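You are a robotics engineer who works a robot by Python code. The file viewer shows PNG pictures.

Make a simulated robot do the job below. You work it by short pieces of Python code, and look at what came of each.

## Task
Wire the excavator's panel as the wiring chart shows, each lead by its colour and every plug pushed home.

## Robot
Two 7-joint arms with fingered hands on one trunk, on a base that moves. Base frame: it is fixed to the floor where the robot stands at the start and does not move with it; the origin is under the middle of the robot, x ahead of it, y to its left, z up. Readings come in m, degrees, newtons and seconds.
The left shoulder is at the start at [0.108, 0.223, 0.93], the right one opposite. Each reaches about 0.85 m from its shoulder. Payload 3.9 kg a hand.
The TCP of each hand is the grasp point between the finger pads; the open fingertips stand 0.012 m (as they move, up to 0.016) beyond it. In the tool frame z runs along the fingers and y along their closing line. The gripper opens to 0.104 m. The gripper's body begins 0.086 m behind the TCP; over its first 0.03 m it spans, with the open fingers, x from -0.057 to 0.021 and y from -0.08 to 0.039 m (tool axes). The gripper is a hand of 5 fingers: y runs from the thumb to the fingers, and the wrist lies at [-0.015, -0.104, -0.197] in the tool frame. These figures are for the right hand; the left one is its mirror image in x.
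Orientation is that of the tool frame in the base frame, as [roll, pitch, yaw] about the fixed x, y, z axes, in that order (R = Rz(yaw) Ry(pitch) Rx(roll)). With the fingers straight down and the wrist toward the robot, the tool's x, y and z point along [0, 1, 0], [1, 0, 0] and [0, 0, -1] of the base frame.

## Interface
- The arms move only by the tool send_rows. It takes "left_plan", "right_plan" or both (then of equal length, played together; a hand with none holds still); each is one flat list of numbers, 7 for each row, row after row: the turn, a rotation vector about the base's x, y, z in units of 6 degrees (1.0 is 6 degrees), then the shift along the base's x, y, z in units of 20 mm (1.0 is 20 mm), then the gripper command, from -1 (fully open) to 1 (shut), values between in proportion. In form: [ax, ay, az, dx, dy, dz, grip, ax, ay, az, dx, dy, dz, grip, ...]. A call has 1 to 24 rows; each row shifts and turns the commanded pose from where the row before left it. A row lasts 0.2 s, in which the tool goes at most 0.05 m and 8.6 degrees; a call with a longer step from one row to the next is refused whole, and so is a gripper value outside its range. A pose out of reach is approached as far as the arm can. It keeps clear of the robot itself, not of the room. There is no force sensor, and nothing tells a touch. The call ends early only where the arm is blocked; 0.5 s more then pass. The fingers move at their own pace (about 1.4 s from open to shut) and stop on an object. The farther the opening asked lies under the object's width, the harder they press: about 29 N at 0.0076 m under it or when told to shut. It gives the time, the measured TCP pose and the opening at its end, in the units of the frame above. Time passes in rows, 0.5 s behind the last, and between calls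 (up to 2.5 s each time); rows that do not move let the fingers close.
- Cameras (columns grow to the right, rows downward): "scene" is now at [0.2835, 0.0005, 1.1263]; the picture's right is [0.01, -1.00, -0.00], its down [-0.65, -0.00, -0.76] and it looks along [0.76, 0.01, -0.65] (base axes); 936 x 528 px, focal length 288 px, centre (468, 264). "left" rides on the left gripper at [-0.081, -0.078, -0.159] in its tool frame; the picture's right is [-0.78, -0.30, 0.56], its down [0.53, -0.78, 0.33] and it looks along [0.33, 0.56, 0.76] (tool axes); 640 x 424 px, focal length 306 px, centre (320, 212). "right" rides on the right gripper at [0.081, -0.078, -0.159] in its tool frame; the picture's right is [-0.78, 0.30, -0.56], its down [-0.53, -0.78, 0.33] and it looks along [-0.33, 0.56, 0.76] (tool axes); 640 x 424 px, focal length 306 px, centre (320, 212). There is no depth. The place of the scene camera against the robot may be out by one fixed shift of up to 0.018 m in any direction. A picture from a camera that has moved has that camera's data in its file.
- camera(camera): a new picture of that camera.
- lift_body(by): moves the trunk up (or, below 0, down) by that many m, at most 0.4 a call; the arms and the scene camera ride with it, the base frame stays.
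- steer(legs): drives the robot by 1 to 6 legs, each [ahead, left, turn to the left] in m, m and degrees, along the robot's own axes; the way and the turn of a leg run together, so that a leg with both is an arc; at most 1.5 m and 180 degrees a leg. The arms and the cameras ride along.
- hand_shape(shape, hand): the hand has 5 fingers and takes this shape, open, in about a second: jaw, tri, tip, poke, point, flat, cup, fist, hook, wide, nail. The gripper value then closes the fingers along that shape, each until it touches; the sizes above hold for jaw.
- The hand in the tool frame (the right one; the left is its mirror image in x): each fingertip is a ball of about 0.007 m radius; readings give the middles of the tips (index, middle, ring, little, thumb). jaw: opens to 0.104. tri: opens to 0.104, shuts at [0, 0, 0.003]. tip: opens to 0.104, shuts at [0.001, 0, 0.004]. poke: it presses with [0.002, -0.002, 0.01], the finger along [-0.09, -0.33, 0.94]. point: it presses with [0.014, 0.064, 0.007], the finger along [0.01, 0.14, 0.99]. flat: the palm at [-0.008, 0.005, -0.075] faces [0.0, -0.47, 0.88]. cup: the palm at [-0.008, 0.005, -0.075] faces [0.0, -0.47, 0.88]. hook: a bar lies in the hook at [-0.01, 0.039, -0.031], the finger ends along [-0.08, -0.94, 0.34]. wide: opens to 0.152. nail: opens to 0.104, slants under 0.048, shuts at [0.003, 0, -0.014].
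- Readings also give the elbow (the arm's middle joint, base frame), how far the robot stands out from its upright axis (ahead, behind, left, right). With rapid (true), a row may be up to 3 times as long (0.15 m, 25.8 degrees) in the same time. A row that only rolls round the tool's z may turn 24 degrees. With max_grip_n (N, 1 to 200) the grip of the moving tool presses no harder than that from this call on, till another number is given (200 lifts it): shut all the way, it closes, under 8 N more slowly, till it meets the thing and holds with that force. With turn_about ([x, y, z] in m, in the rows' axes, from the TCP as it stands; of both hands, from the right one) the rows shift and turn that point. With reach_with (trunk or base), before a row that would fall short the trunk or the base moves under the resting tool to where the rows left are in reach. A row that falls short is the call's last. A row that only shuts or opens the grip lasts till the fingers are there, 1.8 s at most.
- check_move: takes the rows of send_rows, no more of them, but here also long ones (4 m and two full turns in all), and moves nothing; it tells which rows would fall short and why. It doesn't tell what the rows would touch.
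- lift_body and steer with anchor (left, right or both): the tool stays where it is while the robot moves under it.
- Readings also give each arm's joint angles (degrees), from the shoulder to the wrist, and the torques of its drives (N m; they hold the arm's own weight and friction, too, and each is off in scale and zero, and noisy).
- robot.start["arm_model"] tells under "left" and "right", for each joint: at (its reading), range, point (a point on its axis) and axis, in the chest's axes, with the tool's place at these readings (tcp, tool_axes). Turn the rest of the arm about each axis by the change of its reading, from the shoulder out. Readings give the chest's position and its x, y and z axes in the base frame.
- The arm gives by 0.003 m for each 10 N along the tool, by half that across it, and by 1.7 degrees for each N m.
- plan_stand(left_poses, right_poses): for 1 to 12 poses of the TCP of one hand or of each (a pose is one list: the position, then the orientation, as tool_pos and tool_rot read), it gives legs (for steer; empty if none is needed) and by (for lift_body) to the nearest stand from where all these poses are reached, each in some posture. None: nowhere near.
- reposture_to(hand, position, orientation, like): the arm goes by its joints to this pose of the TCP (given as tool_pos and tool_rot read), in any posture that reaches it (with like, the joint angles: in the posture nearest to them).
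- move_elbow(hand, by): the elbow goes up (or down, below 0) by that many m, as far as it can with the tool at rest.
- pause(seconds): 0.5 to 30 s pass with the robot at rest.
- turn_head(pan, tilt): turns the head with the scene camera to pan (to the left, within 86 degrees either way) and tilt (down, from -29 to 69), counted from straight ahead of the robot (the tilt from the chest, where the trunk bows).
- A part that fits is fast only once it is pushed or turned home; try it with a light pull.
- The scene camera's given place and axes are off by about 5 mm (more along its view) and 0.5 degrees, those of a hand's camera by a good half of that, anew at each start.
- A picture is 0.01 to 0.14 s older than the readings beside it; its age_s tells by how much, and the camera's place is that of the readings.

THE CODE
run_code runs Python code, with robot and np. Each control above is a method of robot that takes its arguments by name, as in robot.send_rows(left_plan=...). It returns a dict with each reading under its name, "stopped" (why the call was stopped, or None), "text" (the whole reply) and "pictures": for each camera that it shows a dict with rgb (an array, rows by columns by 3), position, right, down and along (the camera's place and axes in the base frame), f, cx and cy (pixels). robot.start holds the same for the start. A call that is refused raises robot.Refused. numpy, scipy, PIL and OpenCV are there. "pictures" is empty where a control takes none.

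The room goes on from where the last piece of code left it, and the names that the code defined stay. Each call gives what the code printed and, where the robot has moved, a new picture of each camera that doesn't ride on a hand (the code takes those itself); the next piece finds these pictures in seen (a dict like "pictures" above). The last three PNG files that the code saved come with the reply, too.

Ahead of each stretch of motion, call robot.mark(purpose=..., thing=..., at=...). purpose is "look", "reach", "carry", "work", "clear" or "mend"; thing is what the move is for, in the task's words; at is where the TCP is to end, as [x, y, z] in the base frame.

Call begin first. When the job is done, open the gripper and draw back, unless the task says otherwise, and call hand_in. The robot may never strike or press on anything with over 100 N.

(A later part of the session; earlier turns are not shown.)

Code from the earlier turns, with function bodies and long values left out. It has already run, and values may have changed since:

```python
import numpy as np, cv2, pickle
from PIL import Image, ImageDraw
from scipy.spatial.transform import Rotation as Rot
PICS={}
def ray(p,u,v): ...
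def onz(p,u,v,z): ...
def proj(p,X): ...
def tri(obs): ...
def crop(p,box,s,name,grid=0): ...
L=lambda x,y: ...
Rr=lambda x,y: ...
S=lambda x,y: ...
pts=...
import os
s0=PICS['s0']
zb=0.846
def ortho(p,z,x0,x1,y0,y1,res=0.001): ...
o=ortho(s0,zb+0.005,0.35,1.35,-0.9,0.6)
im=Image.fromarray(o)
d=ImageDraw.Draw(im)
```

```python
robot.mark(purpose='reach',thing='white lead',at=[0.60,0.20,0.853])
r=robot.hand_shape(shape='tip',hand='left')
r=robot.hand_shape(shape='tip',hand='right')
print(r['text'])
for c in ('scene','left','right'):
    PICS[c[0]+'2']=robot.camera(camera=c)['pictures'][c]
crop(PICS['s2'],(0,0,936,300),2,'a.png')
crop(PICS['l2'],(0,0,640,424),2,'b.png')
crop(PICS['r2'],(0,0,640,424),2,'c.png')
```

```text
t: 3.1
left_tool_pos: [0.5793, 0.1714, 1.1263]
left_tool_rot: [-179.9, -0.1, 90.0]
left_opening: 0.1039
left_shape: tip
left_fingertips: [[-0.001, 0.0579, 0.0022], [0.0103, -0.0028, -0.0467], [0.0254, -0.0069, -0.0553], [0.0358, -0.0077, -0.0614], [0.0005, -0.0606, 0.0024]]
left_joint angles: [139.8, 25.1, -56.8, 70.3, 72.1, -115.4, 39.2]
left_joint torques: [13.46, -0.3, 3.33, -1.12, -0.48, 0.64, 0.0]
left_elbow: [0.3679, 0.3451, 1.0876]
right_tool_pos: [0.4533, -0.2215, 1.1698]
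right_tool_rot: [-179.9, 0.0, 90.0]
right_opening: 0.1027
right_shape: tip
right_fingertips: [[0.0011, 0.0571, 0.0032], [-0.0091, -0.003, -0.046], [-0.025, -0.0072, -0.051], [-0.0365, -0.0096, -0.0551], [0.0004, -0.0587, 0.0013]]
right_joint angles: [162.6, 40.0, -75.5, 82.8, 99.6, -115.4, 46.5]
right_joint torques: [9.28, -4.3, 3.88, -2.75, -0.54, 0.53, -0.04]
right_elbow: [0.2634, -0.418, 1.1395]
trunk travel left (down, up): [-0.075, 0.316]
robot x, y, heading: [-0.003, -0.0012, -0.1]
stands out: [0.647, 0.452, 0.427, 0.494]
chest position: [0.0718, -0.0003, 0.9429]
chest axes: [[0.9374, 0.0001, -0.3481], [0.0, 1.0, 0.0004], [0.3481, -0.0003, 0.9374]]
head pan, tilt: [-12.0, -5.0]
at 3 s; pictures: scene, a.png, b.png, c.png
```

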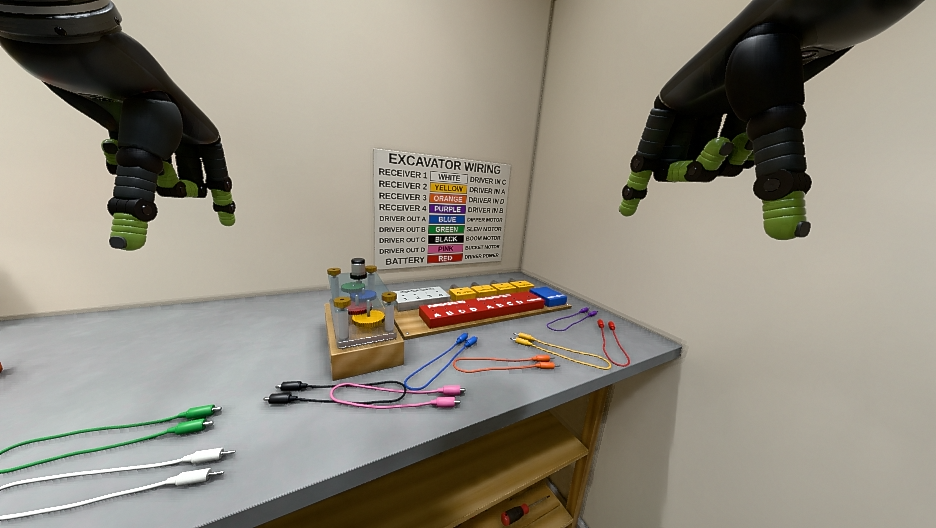

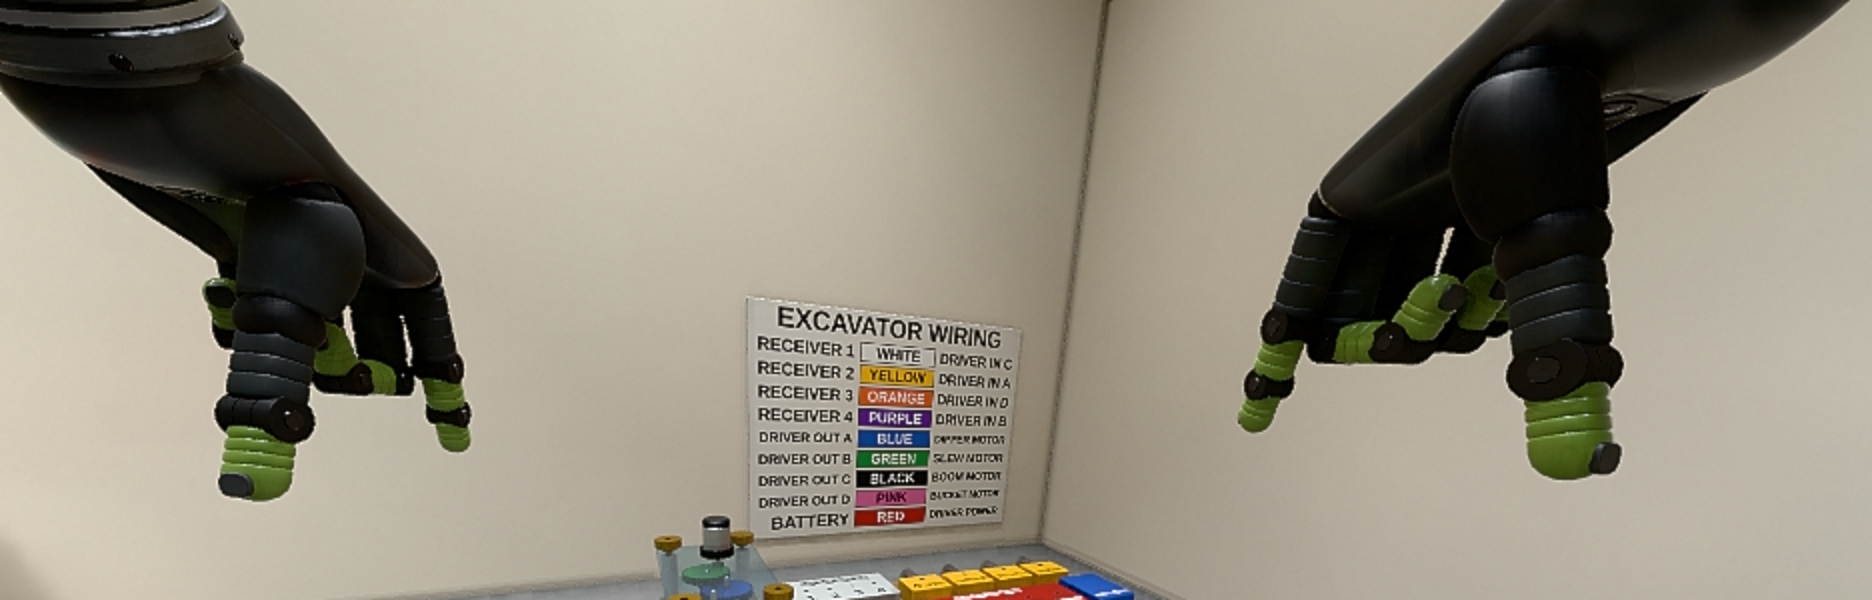

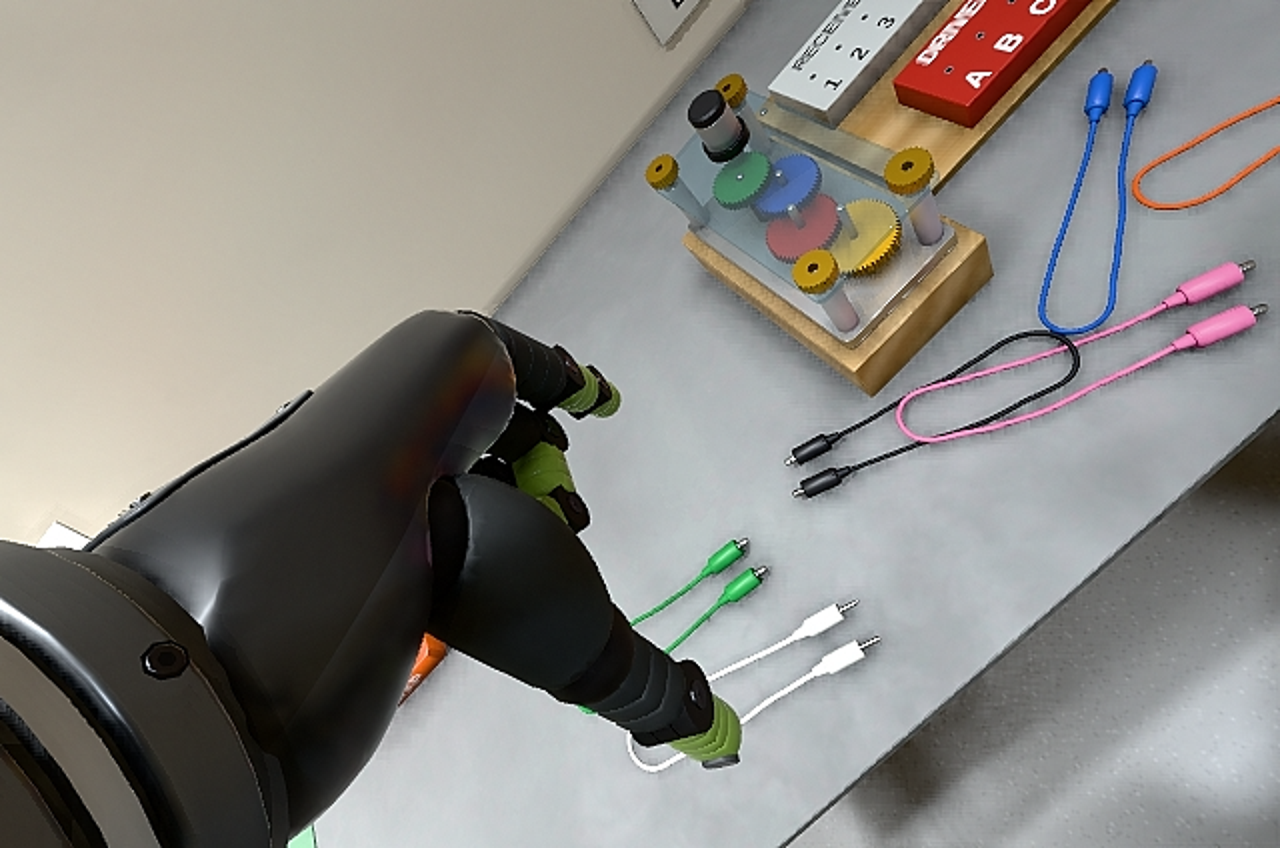

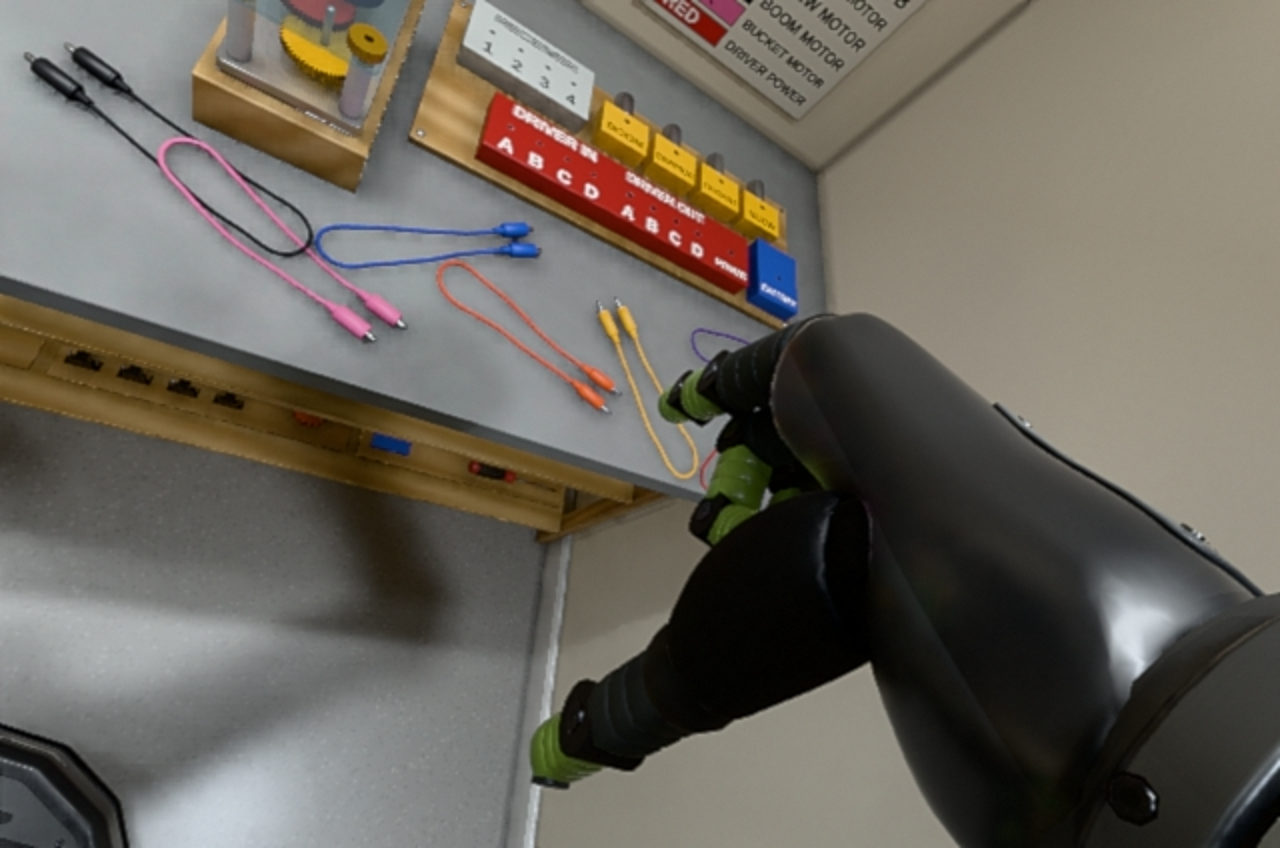

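```python
def pose(r,h): return np.array(r[h+'_tool_pos']),Rot.from_euler('xyz',r[h+'_tool_rot'],degrees=True).as_matrix()
last=r
p,R=pose(r,'right')
def onplane(pic,u,v,P0,n):
    o,d=ray(pic,u,v); return o+d*((P0-o)@n)/(d@n)
for n,(u,v),x in [('idx tip',(1256,415),0.001),('idx bottom',(1256,432),0.001),('mid PIP',(1322,362),-0.011),('mid DIP',(1400,363),-0.010),('mid tip',(1440,292),-0.009),('ring DIP',(1460,352),-0.026),('little',(1500,335),-0.038),('thumb tip',(1560,455),0.0004),('idx DIP',(1268,385),0.003),('idx PIP',(1280,328),0.005),('idx MCP',(1335,200),0.01)]:
    X=onplane(PICS['s2'],u/2,v/2,p+R[:,0]*x,R[:,0]); print(n,R.T@(X-p))
crop(PICS['s2'],(600,60,840,260),7,'a.png',10)
crop(PICS['s2'],(80,80,280,270),7,'b.png',10)
```

```text
idx tip [0.001  0.075  0.0025]
idx bottom [0.001  0.0727 0.01  ]
mid PIP [-0.011   0.0577 -0.0217]
mid DIP [-0.01    0.0221 -0.0211]
mid tip [-0.009   0.0138 -0.0443]
ring DIP [-0.026   0.0148 -0.026 ]
little [-0.038   0.0122 -0.0326]
thumb tip [ 0.0004 -0.0394  0.0041]
idx DIP [ 0.003   0.0692 -0.0109]
idx PIP [ 0.005   0.0669 -0.0346]
idx MCP [ 0.01    0.0472 -0.0784]
at 3 s; pictures: a.png, b.png
```

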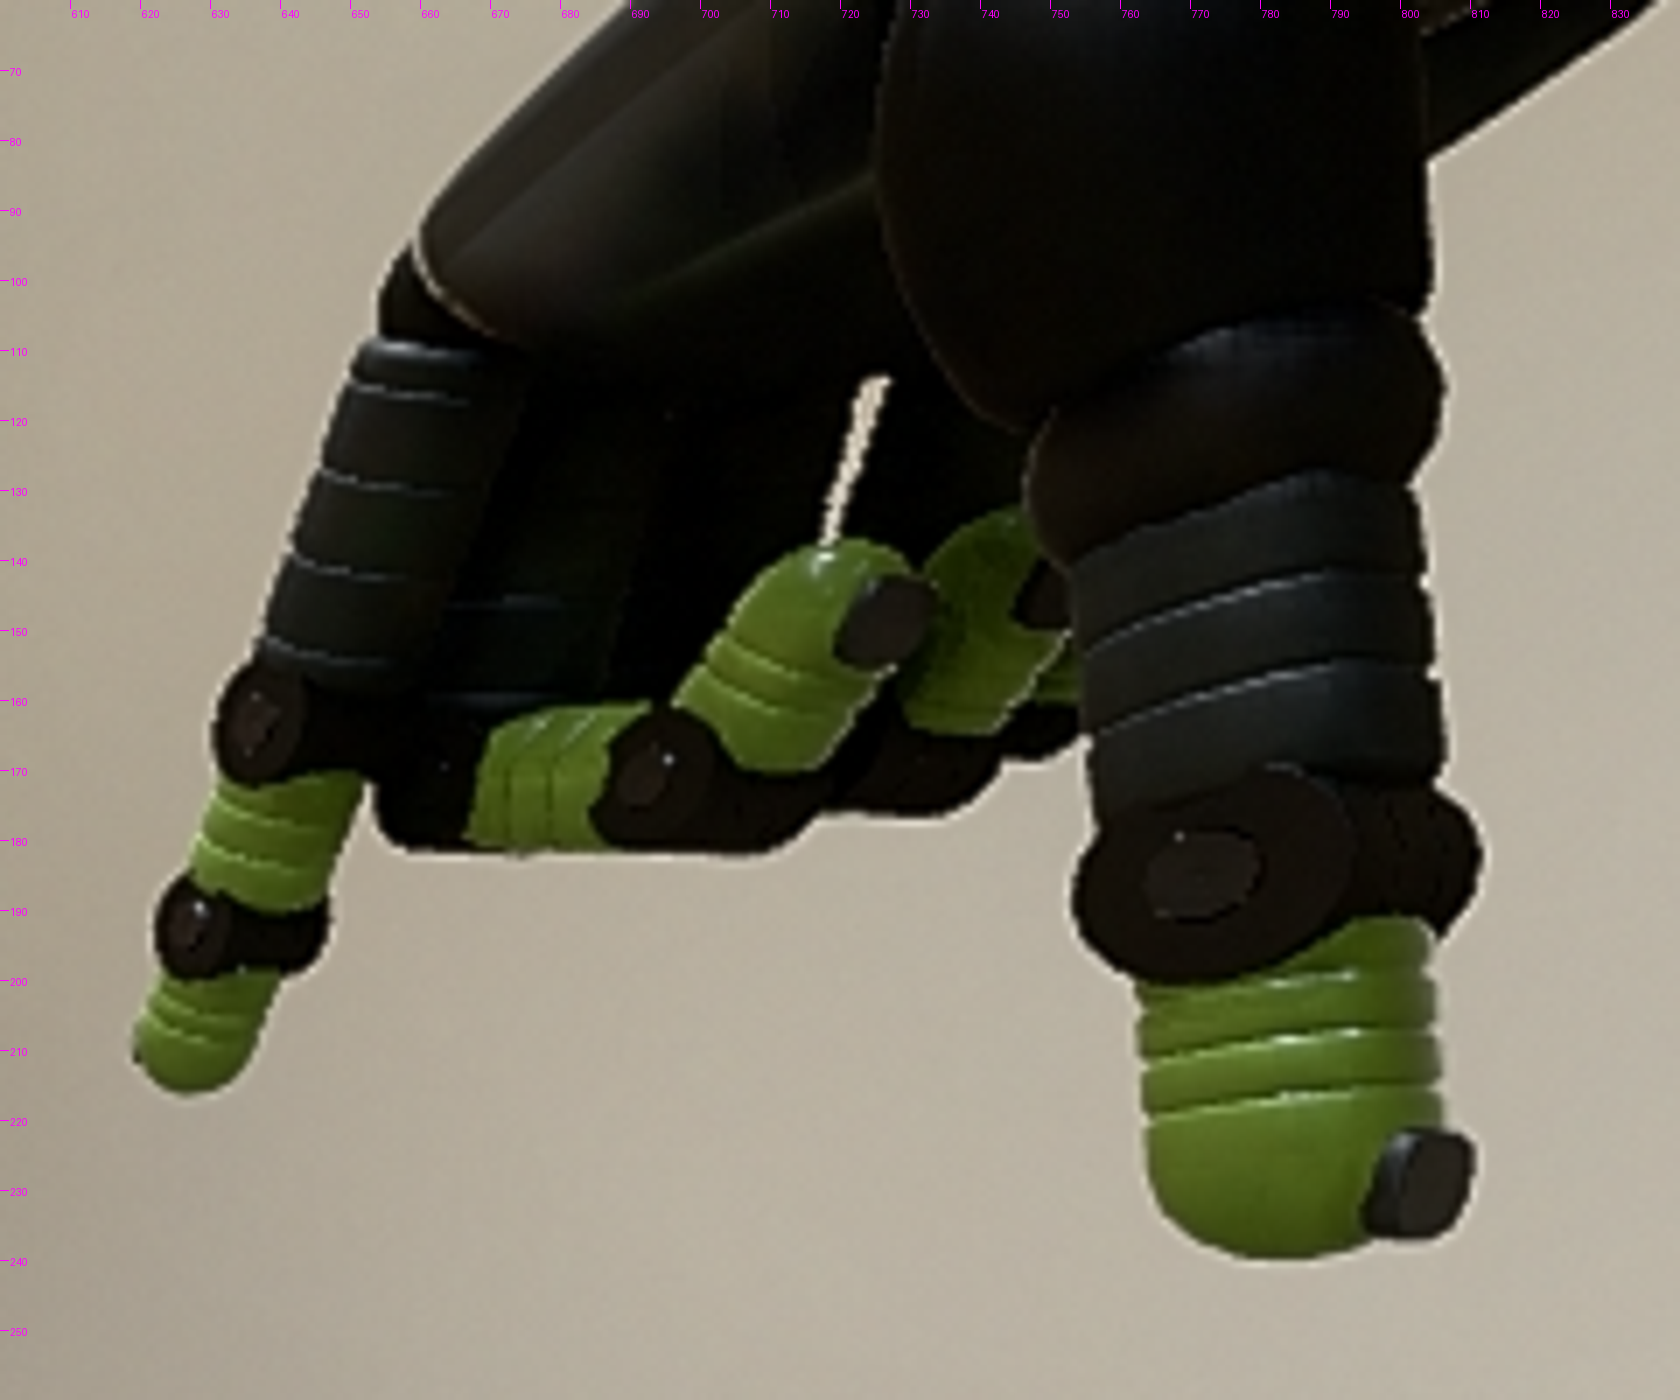

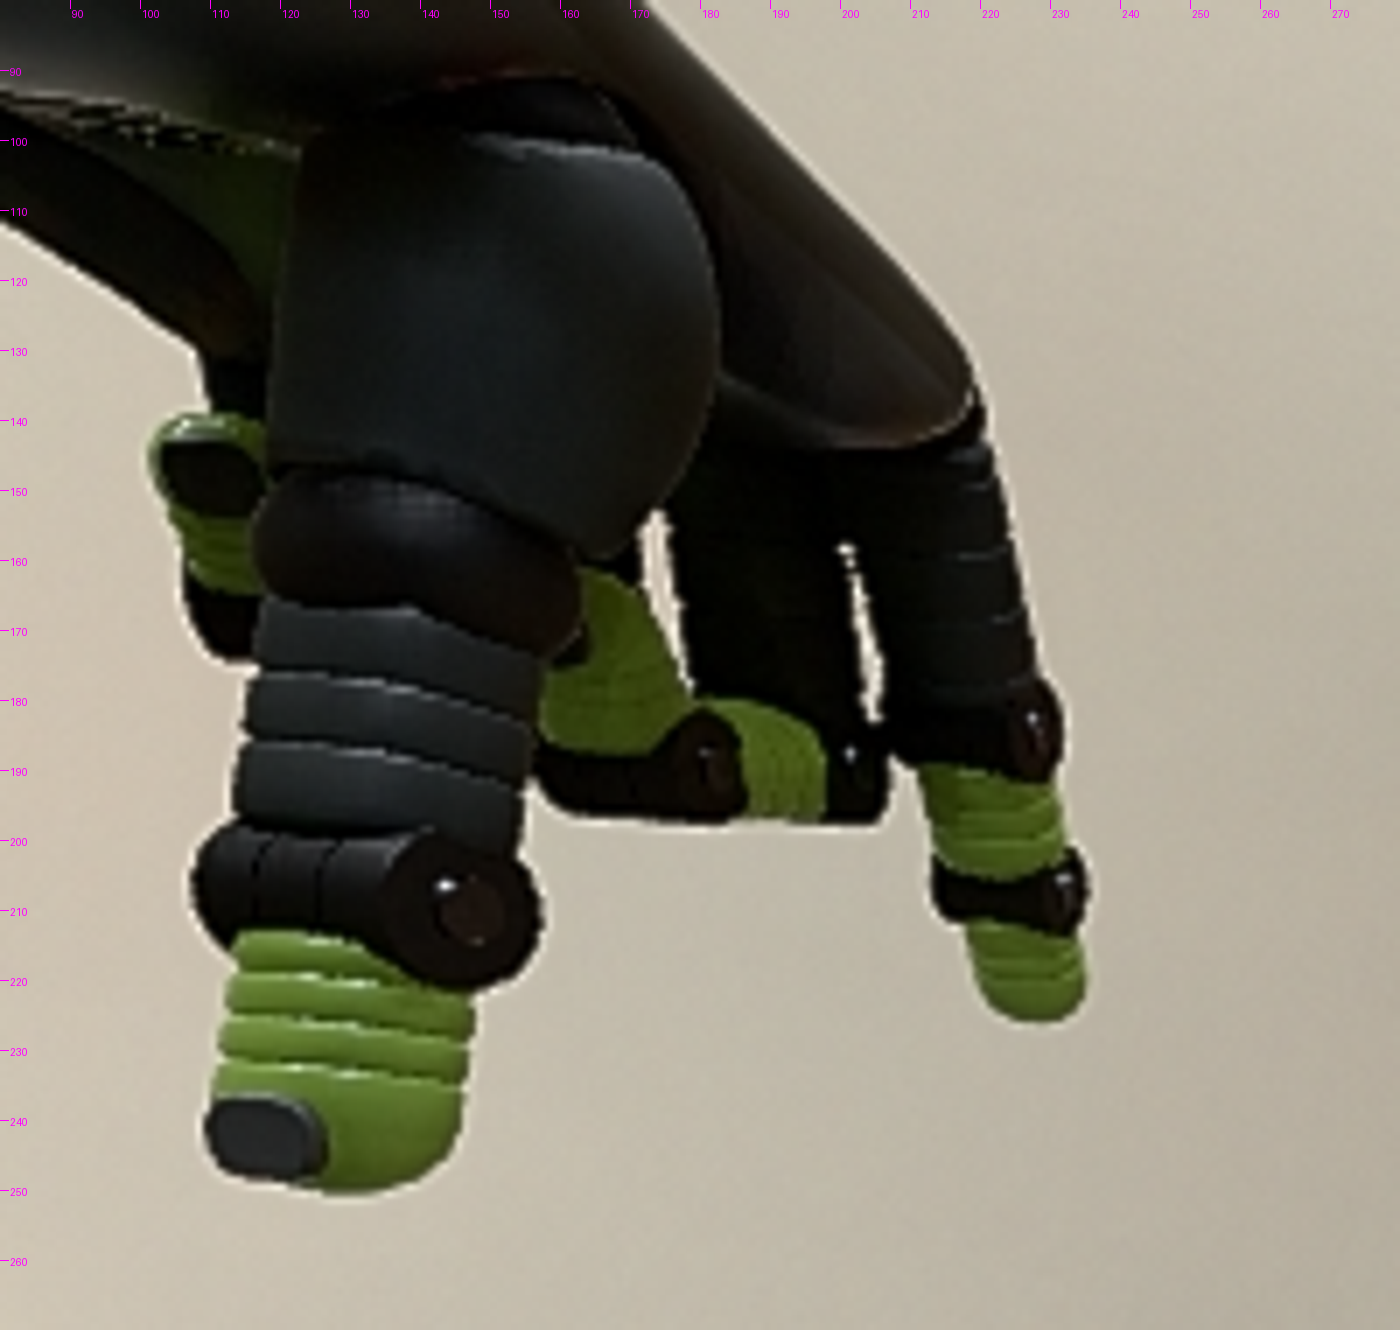

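```python
LOG=[]
def brief(r,hands=('left','right')):
    global last
    last=r; LOG.append({k:v for k,v in r.items() if k not in('pictures','text')})
    print('t',r['t'],'stopped',r['stopped'],'base',r['robot x, y, heading'],'chest',r['chest position'])
    for h in hands:
        print(' ',h,r[h+'_tool_pos'],r[h+'_tool_rot'],'open',r[h+'_opening'],'q',r[h+'_joint angles'],'elbow',r[h+'_elbow'])
robot.mark(purpose='reach',thing='white lead',at=[0.60,0.20,0.853])
r=robot.lift_body(by=0.2,anchor='both'); brief(r); print(r['text'])
r=robot.turn_head(pan=-5,tilt=36); brief(r)
for c in ('scene','left','right'):
    PICS[c[0]+'3']=robot.camera(camera=c)['pictures'][c]
```

```text
t 6.7 stopped None base [-0.003, -0.0012, -0.1] chest [-0.0129, -0.001, 1.1584]
  left [0.5796, 0.1719, 1.125] [-179.8, -0.1, 90.0] open 0.1039 q [98.5, 35.4, -67.4, 88.5, 64.7, -92.2, 47.5] elbow [0.3017, 0.3976, 1.1906]
  right [0.4539, -0.2209, 1.1684] [-179.8, -0.1, 90.0] open 0.104 q [126.8, 54.7, -90.6, 112.0, 87.1, -87.7, 57.4] elbow [0.1946, -0.4802, 1.2713]
t: 6.7
left_tool_pos: [0.5796, 0.1719, 1.125]
left_tool_rot: [-179.8, -0.1, 90.0]
left_opening: 0.1039
left_shape: tip
left_fingertips: [[-0.001, 0.0579, 0.0022], [0.0103, -0.0028, -0.0467], [0.0254, -0.0069, -0.0553], [0.0358, -0.0077, -0.0614], [0.0005, -0.0606, 0.0024]]
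left_joint angles: [98.5, 35.4, -67.4, 88.5, 64.7, -92.2, 47.5]
left_joint torques: [16.22, 0.76, 5.71, -0.25, -0.53, 0.46, 0.05]
left_elbow: [0.3017, 0.3976, 1.1906]
right_tool_pos: [0.4539, -0.2209, 1.1684]
right_tool_rot: [-179.8, -0.1, 90.0]
right_opening: 0.104
right_shape: tip
right_fingertips: [[0.0008, 0.0583, 0.0023], [-0.0091, -0.0031, -0.0467], [-0.0254, -0.0067, -0.0548], [-0.0359, -0.0087, -0.061], [-0.0007, -0.0596, 0.002]]
right_joint angles: [126.8, 54.7, -90.6, 112.0, 87.1, -87.7, 57.4]
right_joint torques: [11.4, -3.98, 6.74, -2.55, -0.57, 0.32, 0.0]
right_elbow: [0.1946, -0.4802, 1.2713]
trunk travel left (down, up): [-0.275, 0.116]
robot x, y, heading: [-0.003, -0.0012, -0.1]
stands out: [0.647, 0.382, 0.475, 0.545]
chest position: [-0.0129, -0.001, 1.1584]
chest axes: [[0.9985, 0.0, -0.0543], [0.0, 1.0, 0.0004], [0.0543, -0.0004, 0.9985]]
head pan, tilt: [-12.0, -5.0]
t 8.2 stopped None base [-0.003, -0.0012, -0.1] chest [-0.0131, -0.001, 1.1584]
  left [0.5787, 0.1711, 1.1246] [-179.9, -0.1, 90.0] open 0.1039 q [98.5, 35.4, -67.4, 88.5, 64.7, -92.2, 47.5] elbow [0.3017, 0.3976, 1.1906]
  right [0.4536, -0.2208, 1.1689] [-179.9, 0.0, 90.0] open 0.104 q [126.9, 54.7, -90.6, 112.0, 87.2, -87.8, 57.4] elbow [0.1946, -0.4802, 1.2713]
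at 8 s; pictures: scene
```

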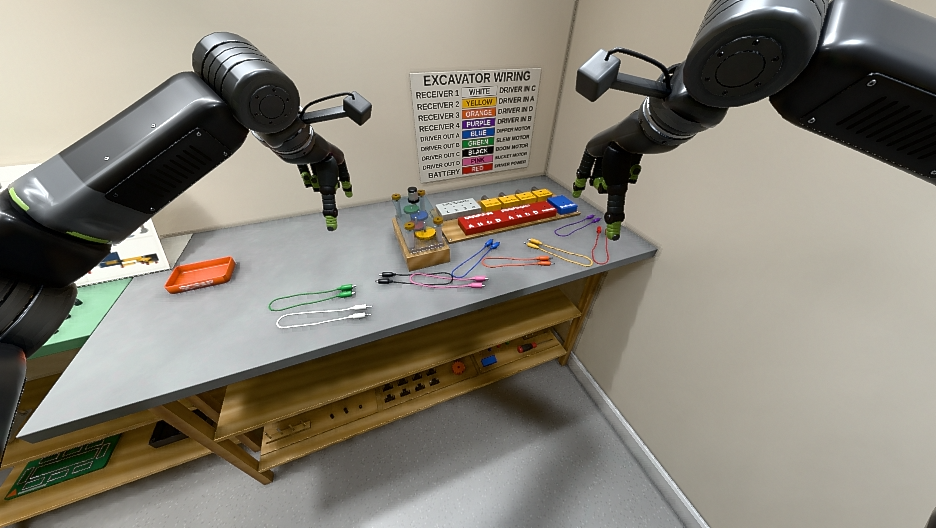

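```python
from scipy.optimize import least_squares
AM=robot.start['arm_model']
def fk_chest(h,q,full=False):
    m=AM[h]; R=np.eye(3); t=np.zeros(3); P=[];A=[]
    for i in range(7):
        a=np.array(m['axis'][i]);a/=np.linalg.norm(a); c=np.array(m['point'][i])
        P.append(R@c+t);A.append(R@a)
        Ri=Rot.from_rotvec(a*np.radians(q[i]-m['at'][i])).as_matrix()
        t=R@(c-Ri@c)+t; R=R@Ri
    p=R@np.array(m['tcp'])+t; Rt=R@np.array(m['tool_axes']).T
    return (p,Rt,np.array(P),np.array(A)) if full else (p,Rt)
def chest(r): return np.array(r['chest position']),np.array(r['chest axes']).T
def fk(h,q,ch,full=False):
    o=fk_chest(h,q,True); c,Rc=ch
    return (Rc@o[0]+c,Rc@o[1],o[2]@Rc.T+c,o[3]@Rc.T) if full else (Rc@o[0]+c,Rc@o[1])
for h in('left','right'):
    p,R=fk(h,last[h+'_joint angles'],chest(last)); p2,R2=pose(last,h); print(p-p2,np.degrees(Rot.from_matrix(R@R2.T).as_rotvec()))
TH=np.radians(17.4); UB=np.array([np.cos(TH),np.sin(TH),0]); VB=np.array([-np.sin(TH),np.cos(TH),0]); ZB=np.array([0,0,1.])
def B(u,v,z): return UB*u+VB*v+ZB*z
def toB(X): X=np.array(X); return np.stack([X@UB,X@VB,X@ZB],-1)
def az(a): a=np.radians(a)+TH; return np.array([np.cos(a),np.sin(a),0])
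SG={'right':1,'left':-1}
def pin_tool(h,al): a=np.radians(al); return np.array([SG[h]*np.cos(a),0,np.sin(a)])
def R_pick(h,psi,al=38):
    a=np.radians(al); z=az(psi)*np.sin(a)-ZB*np.cos(a); y=az(psi-90*SG[h]); return np.stack([np.cross(y,z),y,z],1)
def R_ins(h,phi,al=38):
    a=np.radians(al); z=az(phi)*np.cos(a)-ZB*np.sin(a); y=az(phi+90*SG[h]); return np.stack([np.cross(y,z),y,z],1)
print(R_pick('left',-105)@pin_tool('left',38),az(-105),R_ins('left',20)@pin_tool('left',38),R_ins('right',20)@pin_tool('right',38))
def ik(h,p,R,ch,q0,w=0.002):
    lo,hi=np.array(AM[h]['range']).T
    q0=np.clip(q0,lo+1,hi-1)
    def f(q):
        pp,RR=fk(h,q,ch); return np.r_[(pp-p)*10,Rot.from_matrix(RR@R.T).as_rotvec(),w*np.radians(q-q0)]
    s=least_squares(f,q0,bounds=(lo,hi),max_nfev=60); return s.x,np.linalg.norm(s.fun[:6])
def chest_at(u,v,hd,z=1.158,dx=-0.01):
    Rz=Rot.from_euler('z',np.radians(hd)+TH).as_matrix(); return B(u,v,z)+Rz@[dx,0,0],Rz@Rot.from_euler('y',0.054).as_matrix()
qn=np.array([50,20,-30,80,30,-40,0.])
tasks=[('white','left',B(.62,.014,.855),R_pick('left',-105)),('green','left',B(.705,.04,.855),R_pick('left',-97)),('black','right',B(.705,-.057,.855),R_pick('right',71)),
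('pink','left',B(.6,-.28,.855),R_pick('left',-109)),('blue','left',B(.74,-.39,.855),R_pick('left',-55)),('orange','left',B(.615,-.496,.855),R_pick('left',-105)),
('yellow','right',B(.70,-.51,.855),R_pick('right',33)),('purple','left',B(.757,-.79,.855),R_pick('left',-75)),('red','left',B(.69,-.772,.855),R_pick('left',-50)),
('R1','right',B(.958,-.315,.895),R_ins('right',0)),('R1','left',B(.958,-.315,.895),R_ins('left',30)),('IC','left',B(.844,-.417,.895),R_ins('left',20)),('IC','right',B(.844,-.417,.895),R_ins('right',0)),
('OD','left',B(.844,-.593,.895),R_ins('left',10)),('OD','right',B(.844,-.593,.895),R_ins('right',0)),('Slew','right',B(.96,-.68,.895),R_ins('right',-30)),('Batt','right',B(.844,-.75,.895),R_ins('right',-50))]
for st in [(0.27,-0.25,-5),(0.32,-0.33,-20)]:
    ch=chest_at(*st); print(st)
    for n,h,p,R in tasks:
        q,e=ik(h,p,R,ch,qn); o=fk(h,q,ch,True)
        print(' ',n,h,np.round(q),round(e,3),'reach',round(np.linalg.norm(o[2][5]-o[2][1]),2),'elbow',toB(o[2][3]).round(2))
print(onz(PICS['r0'],60,405,0.25),onz(PICS['r0'],10,365,0.25),onz(PICS['r0'],60,405,0.35))
for u,v in [(218,432),(581,314),(258,470),(566,352),(272,483),(565,364)]:
    print(u,v,[toB(onz(PICS['s3'],u,v,z)).round(2) for z in (0,0.15,0.45)])
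```

```text
[-0.0027  0.0003  0.0023] [-0.0313 -0.1154  0.0086]
[-0.0035 -0.0001  0.003 ] [ 0.0259 -0.1156 -0.0375]
[ 0.0419 -0.9991  0.    ] [ 0.0419 -0.9991  0.    ] [-0. -0. -1.] [ 0. -0. -1.]
(0.27, -0.25, -5)
  white left [ 48.  96. -81. 121. 136. -17. -22.] 0.0 reach 0.35 elbow [0.34 0.3  1.17]
  green left [ 18.  87. -43. 108. 122. -21.  -1.] 0.0 reach 0.4 elbow [0.37 0.29 1.13]
  black right [ 24. -17. -55.  94. -19. -76.  84.] 0.0 reach 0.46 elbow [ 0.41 -0.37  0.87]
  pink left [ 13.  28. -36. 133.  32. -68.  53.] 0.0 reach 0.29 elbow [0.39 0.11 0.87]
  blue left [ 18. -15. -43. 100. -34. -82.  90.] 0.0 reach 0.43 elbow [ 0.4  -0.14  0.86]
  orange left [ 21. -10. -51. 105.   4. -72.  59.] 0.0 reach 0.42 elbow [ 0.42 -0.11  0.85]
  yellow right [ 17.  47. -37. 131.   1. -83. 116.] 0.0 reach 0.3 elbow [ 0.33 -0.71  0.93]
  purple left [ 64. -23. -90.  47.   4. -25. 136.] 1.327 reach 0.59 elbow [ 0.56 -0.2   1.01]
  red left [ 60. -23. -90.  56.   4. -37. 148.] 1.243 reach 0.57 elbow [ 0.55 -0.2   1.  ]
  R1 right [ 58.  13. -47.  65.  62. -43. -85.] 0.0 reach 0.55 elbow [ 0.54 -0.55  0.98]
  R1 left [ 60.   2. -57.  66.   3. -57. -14.] 0.0 reach 0.55 elbow [ 0.6  -0.06  0.99]
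  IC left [ 54.  -3. -64.  81.  -1. -66. -11.] 0.0 reach 0.51 elbow [ 0.57 -0.09  0.96]
  IC right [ 47.  40. -48.  99.  66. -42. -74.] 0.0 reach 0.44 elbow [ 0.45 -0.69  0.98]
  OD left [ 74. -23. -90.  44.  18. -36.   4.] 0.156 reach 0.6 elbow [ 0.58 -0.2   1.06]
  OD right [  35.   43.  -18.   85.   88.  -59. -110.] 0.0 reach 0.49 elbow [ 0.4  -0.71  0.96]
  Slew right [ 53.  36. -30.  60.  66. -41. -88.] 0.0 reach 0.57 elbow [ 0.48 -0.68  0.99]
  Batt right [ 30.  48. -17.  90.  36. -45. -47.] 0.0 reach 0.47 elbow [ 0.37 -0.72  0.97]
(0.32, -0.33, -20)
  white left [  91.  136. -121.  118.  138.  -42.  -39.] 0.0 reach 0.36 elbow [0.29 0.17 1.15]
  green left [  92.  125. -119.  108.  142.  -35.  -33.] 0.0 reach 0.4 elbow [0.35 0.19 1.15]
  black right [ 44. -23. -90.  83.  -2. -67. 115.] 0.169 reach 0.5 elbow [ 0.5  -0.48  0.94]
  pink left [-37.  51.   3. 144.  52. -37.  43.] 0.169 reach 0.23 elbow [0.4  0.15 0.99]
  blue left [ -0.  -3. -31. 130. -38. -87.  85.] 0.0 reach 0.31 elbow [ 0.41 -0.16  0.83]
  orange left [  4.   7. -42. 133.  -3. -78.  62.] 0.0 reach 0.29 elbow [ 0.45 -0.11  0.83]
  yellow right [  9.  10. -39. 129. -19. -87.  87.] 0.0 reach 0.31 elbow [ 0.3  -0.61  0.83]
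  purple left [ 70. -23. -90.  48.  17. -62. 135.] 0.137 reach 0.59 elbow [ 0.63 -0.36  1.04]
  red left [ 65. -23. -90.  62.  13. -81. 155.] 0.372 reach 0.56 elbow [ 0.62 -0.36  1.02]
  R1 right [ 65.  -8. -66.  57.  62. -36. -77.] 0.0 reach 0.57 elbow [ 0.56 -0.59  1.01]
  R1 left [ 42.  34. -45. 105.   3. -71. -10.] 0.0 reach 0.42 elbow [ 0.66 -0.03  0.95]
  IC left [ 39.  23. -53. 116.  -5. -81. -10.] 0.0 reach 0.37 elbow [ 0.64 -0.09  0.91]
  IC right [ 51.  17. -59.  97.  52. -46. -66.] 0.0 reach 0.45 elbow [ 0.47 -0.71  0.95]
  OD left [ 50.   1. -60.  88.  -4. -71. -12.] 0.0 reach 0.48 elbow [ 0.65 -0.23  0.94]
  OD right [ 43.  28. -36.  91.  76. -57. -99.] 0.0 reach 0.47 elbow [ 0.41 -0.75  0.94]
  Slew right [ 59.  21. -49.  67.  55. -39. -70.] 0.0 reach 0.55 elbow [ 0.48 -0.74  0.99]
  Batt right [ 47.  39. -48.  97.  25. -49. -28.] 0.0 reach 0.45 elbow [ 0.39 -0.8   0.98]
[ 0.2351 -0.1494  0.25  ] [ 0.2781 -0.007   0.25  ] [ 0.2481 -0.1485  0.35  ]
218 432 [array([1.  , 0.76, 0.  ]), array([0.9 , 0.67, 0.15]), array([0.71, 0.49, 0.45])]
581 314 [array([ 0.95, -1.15,  0.  ]), array([ 0.85, -1.03,  0.15]), array([ 0.67, -0.79,  0.45])]
258 470 [array([0.78, 0.58, 0.  ]), array([0.7 , 0.51, 0.15]), array([0.56, 0.37, 0.45])]
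566 352 [array([ 0.76, -0.9 ,  0.  ]), array([ 0.69, -0.8 ,  0.15]), array([ 0.55, -0.62,  0.45])]
272 483 [array([0.71, 0.52, 0.  ]), array([0.64, 0.46, 0.15]), array([0.51, 0.34, 0.45])]
565 364 [array([ 0.7 , -0.85,  0.  ]), array([ 0.63, -0.76,  0.15]), array([ 0.51, -0.58,  0.45])]
at 8 s; pictures: none, as the robot has not moved
```

```python
def leg_to(u,v,hd):
    x,y,h=last['robot x, y, heading']; T=B(u,v,0)[:2]-[x,y]; turn=hd+17.4-h
    a=-np.radians(h+turn/2); c,s=np.cos(a),np.sin(a); k=1/np.sinc(np.radians(turn)/2/np.pi)
    return [float(k*(c*T[0]-s*T[1])),float(k*(s*T[0]+c*T[1])),float(turn)]
lg=leg_to(0.26,-0.24,-5); print(lg)
robot.mark(purpose='reach',thing='white lead',at=[0.60,0.20,0.853])
r=robot.steer(legs=[lg],anchor='left'); brief(r); print(r['stands out'],toB([*r['robot x, y, heading'][:2],0]))
def snap(tag,cams=('scene','left','right')):
    for c in cams:
        rr=robot.camera(camera=c); q=rr['pictures'][c]; q['cam']=c
        q['state']={k:v for k,v in rr.items() if k not in('pictures','text')}
        PICS[c[0]+tag]=q
snap('4')
print(PICS['l4']['state'].keys())
crop(PICS['l4'],(0,0,640,424),2,'b.png')
crop(PICS['r4'],(0,0,640,424),2,'c.png')
```

```text
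[0.30554273054692677, -0.18415828800673337, 12.499999999999998]
t 15.9 stopped None base [0.3221, -0.1488, 12.6] chest [0.3083, -0.1495, 1.1589]
  left [0.5781, 0.1732, 1.1264] [-179.7, 0.0, 90.2] open 0.1039 q [96.4, 76.4, -49.7, 137.3, 95.0, -94.8, 49.0] elbow [0.3183, 0.4036, 1.1714]
  right [0.8115, -0.2648, 1.1694] [-179.9, 0.0, 102.4] open 0.104 q [126.7, 54.7, -90.7, 112.0, 87.0, -87.6, 57.4] elbow [0.6167, -0.5768, 1.271]
[0.52, 0.382, 0.61, 0.545] [ 0.2629 -0.2383  0.    ]
dict_keys(['stopped', 'taken'])
at 16 s; pictures: scene, b.png, c.png
```

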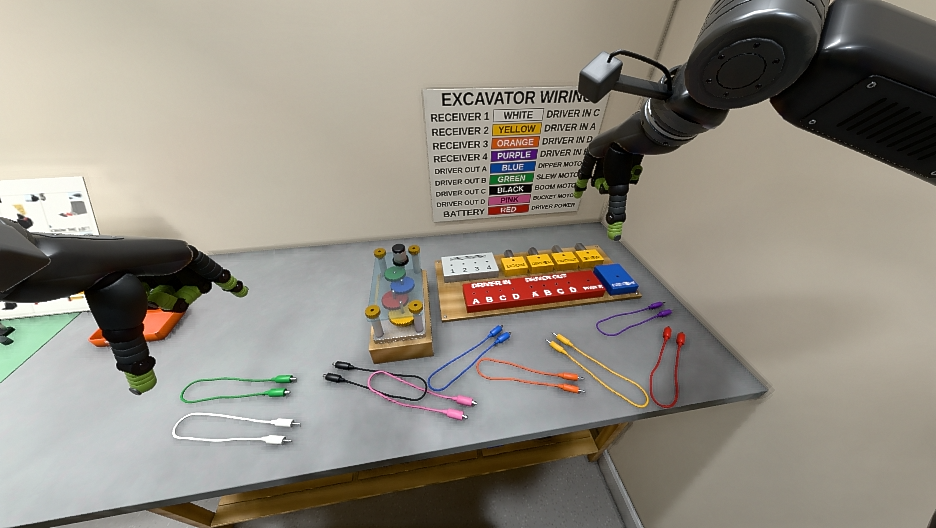

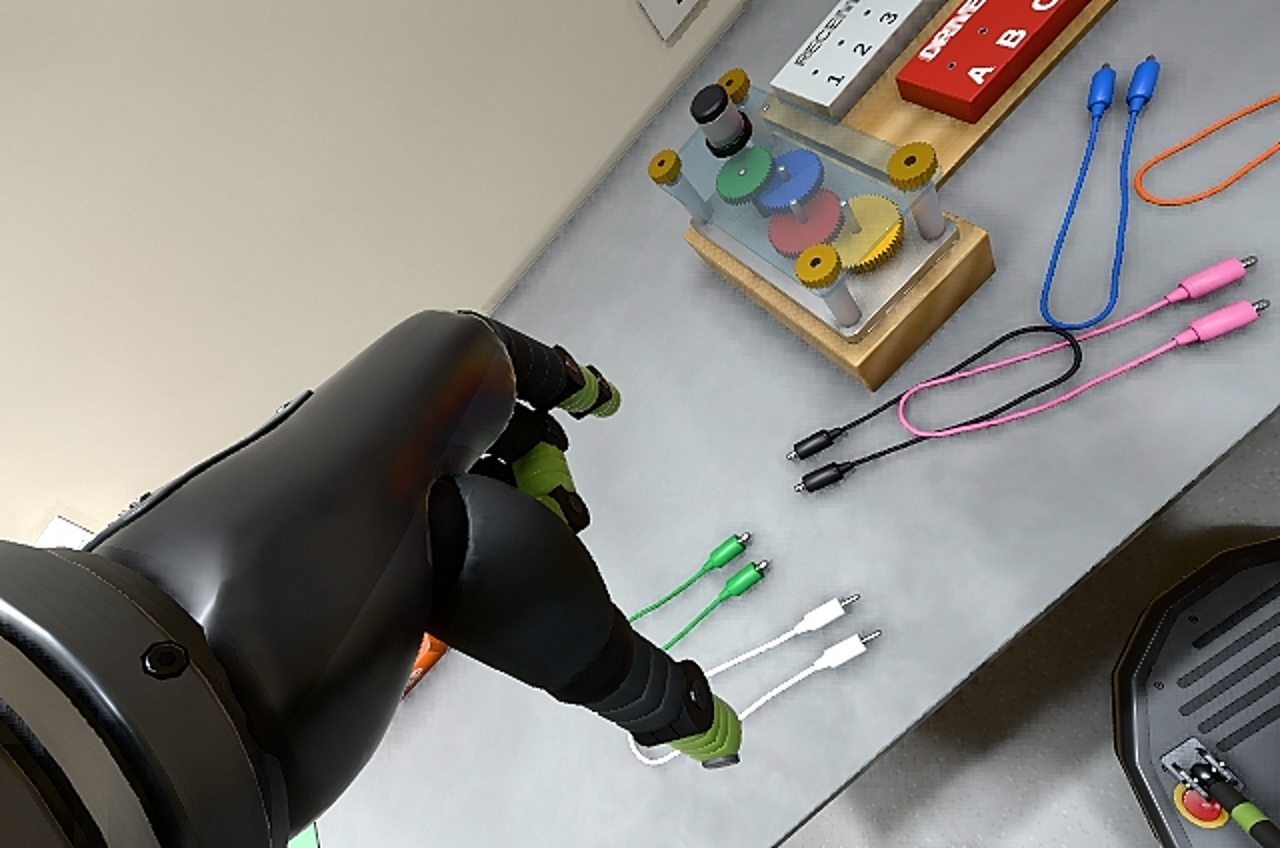

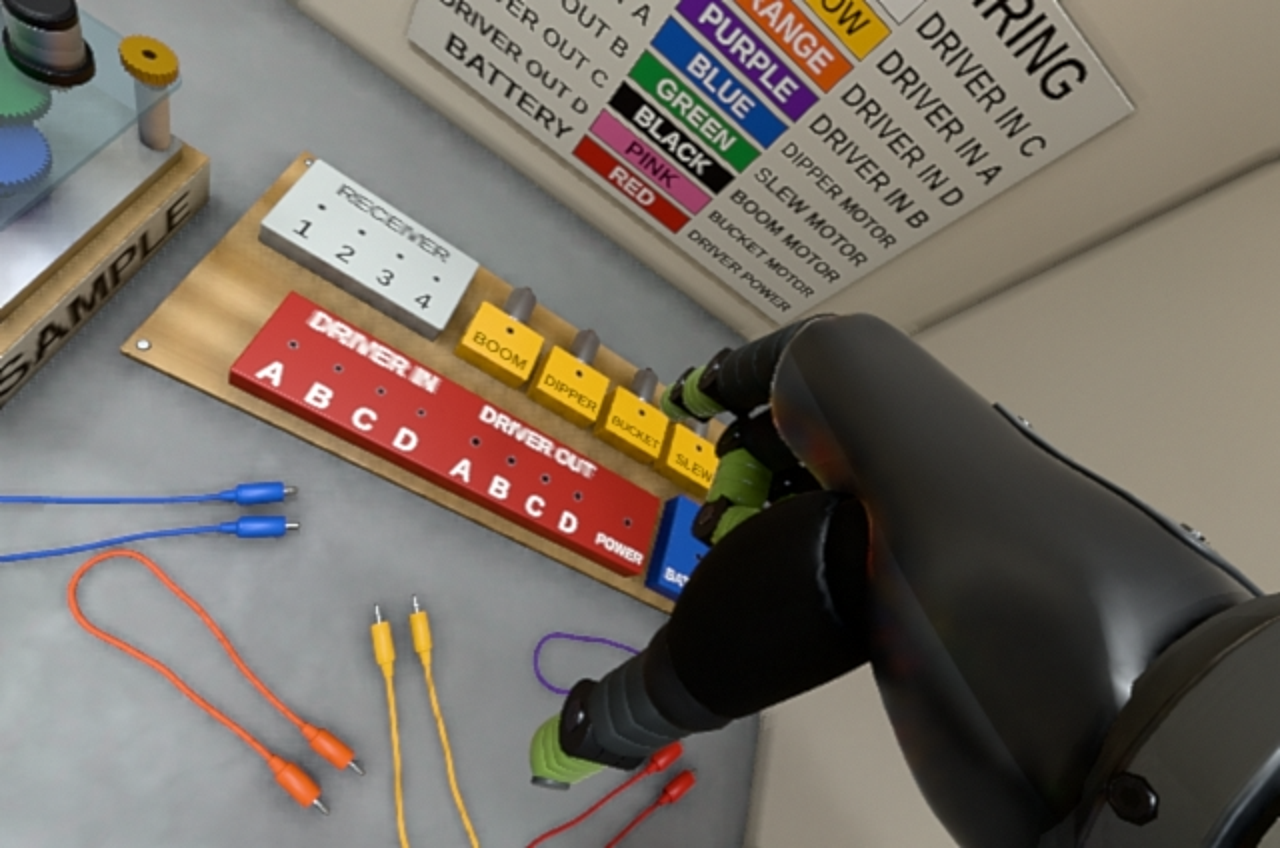

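```python
crop(PICS['r4'],(50,60,370,320),5,'a.png',10)
crop(PICS['s4'],(430,235,700,360),6,'b.png',10)
crop(PICS['l4'],(340,255,460,365),12,'c.png',5)
```

```text
at 16 s; pictures: a.png, b.png, c.png
```

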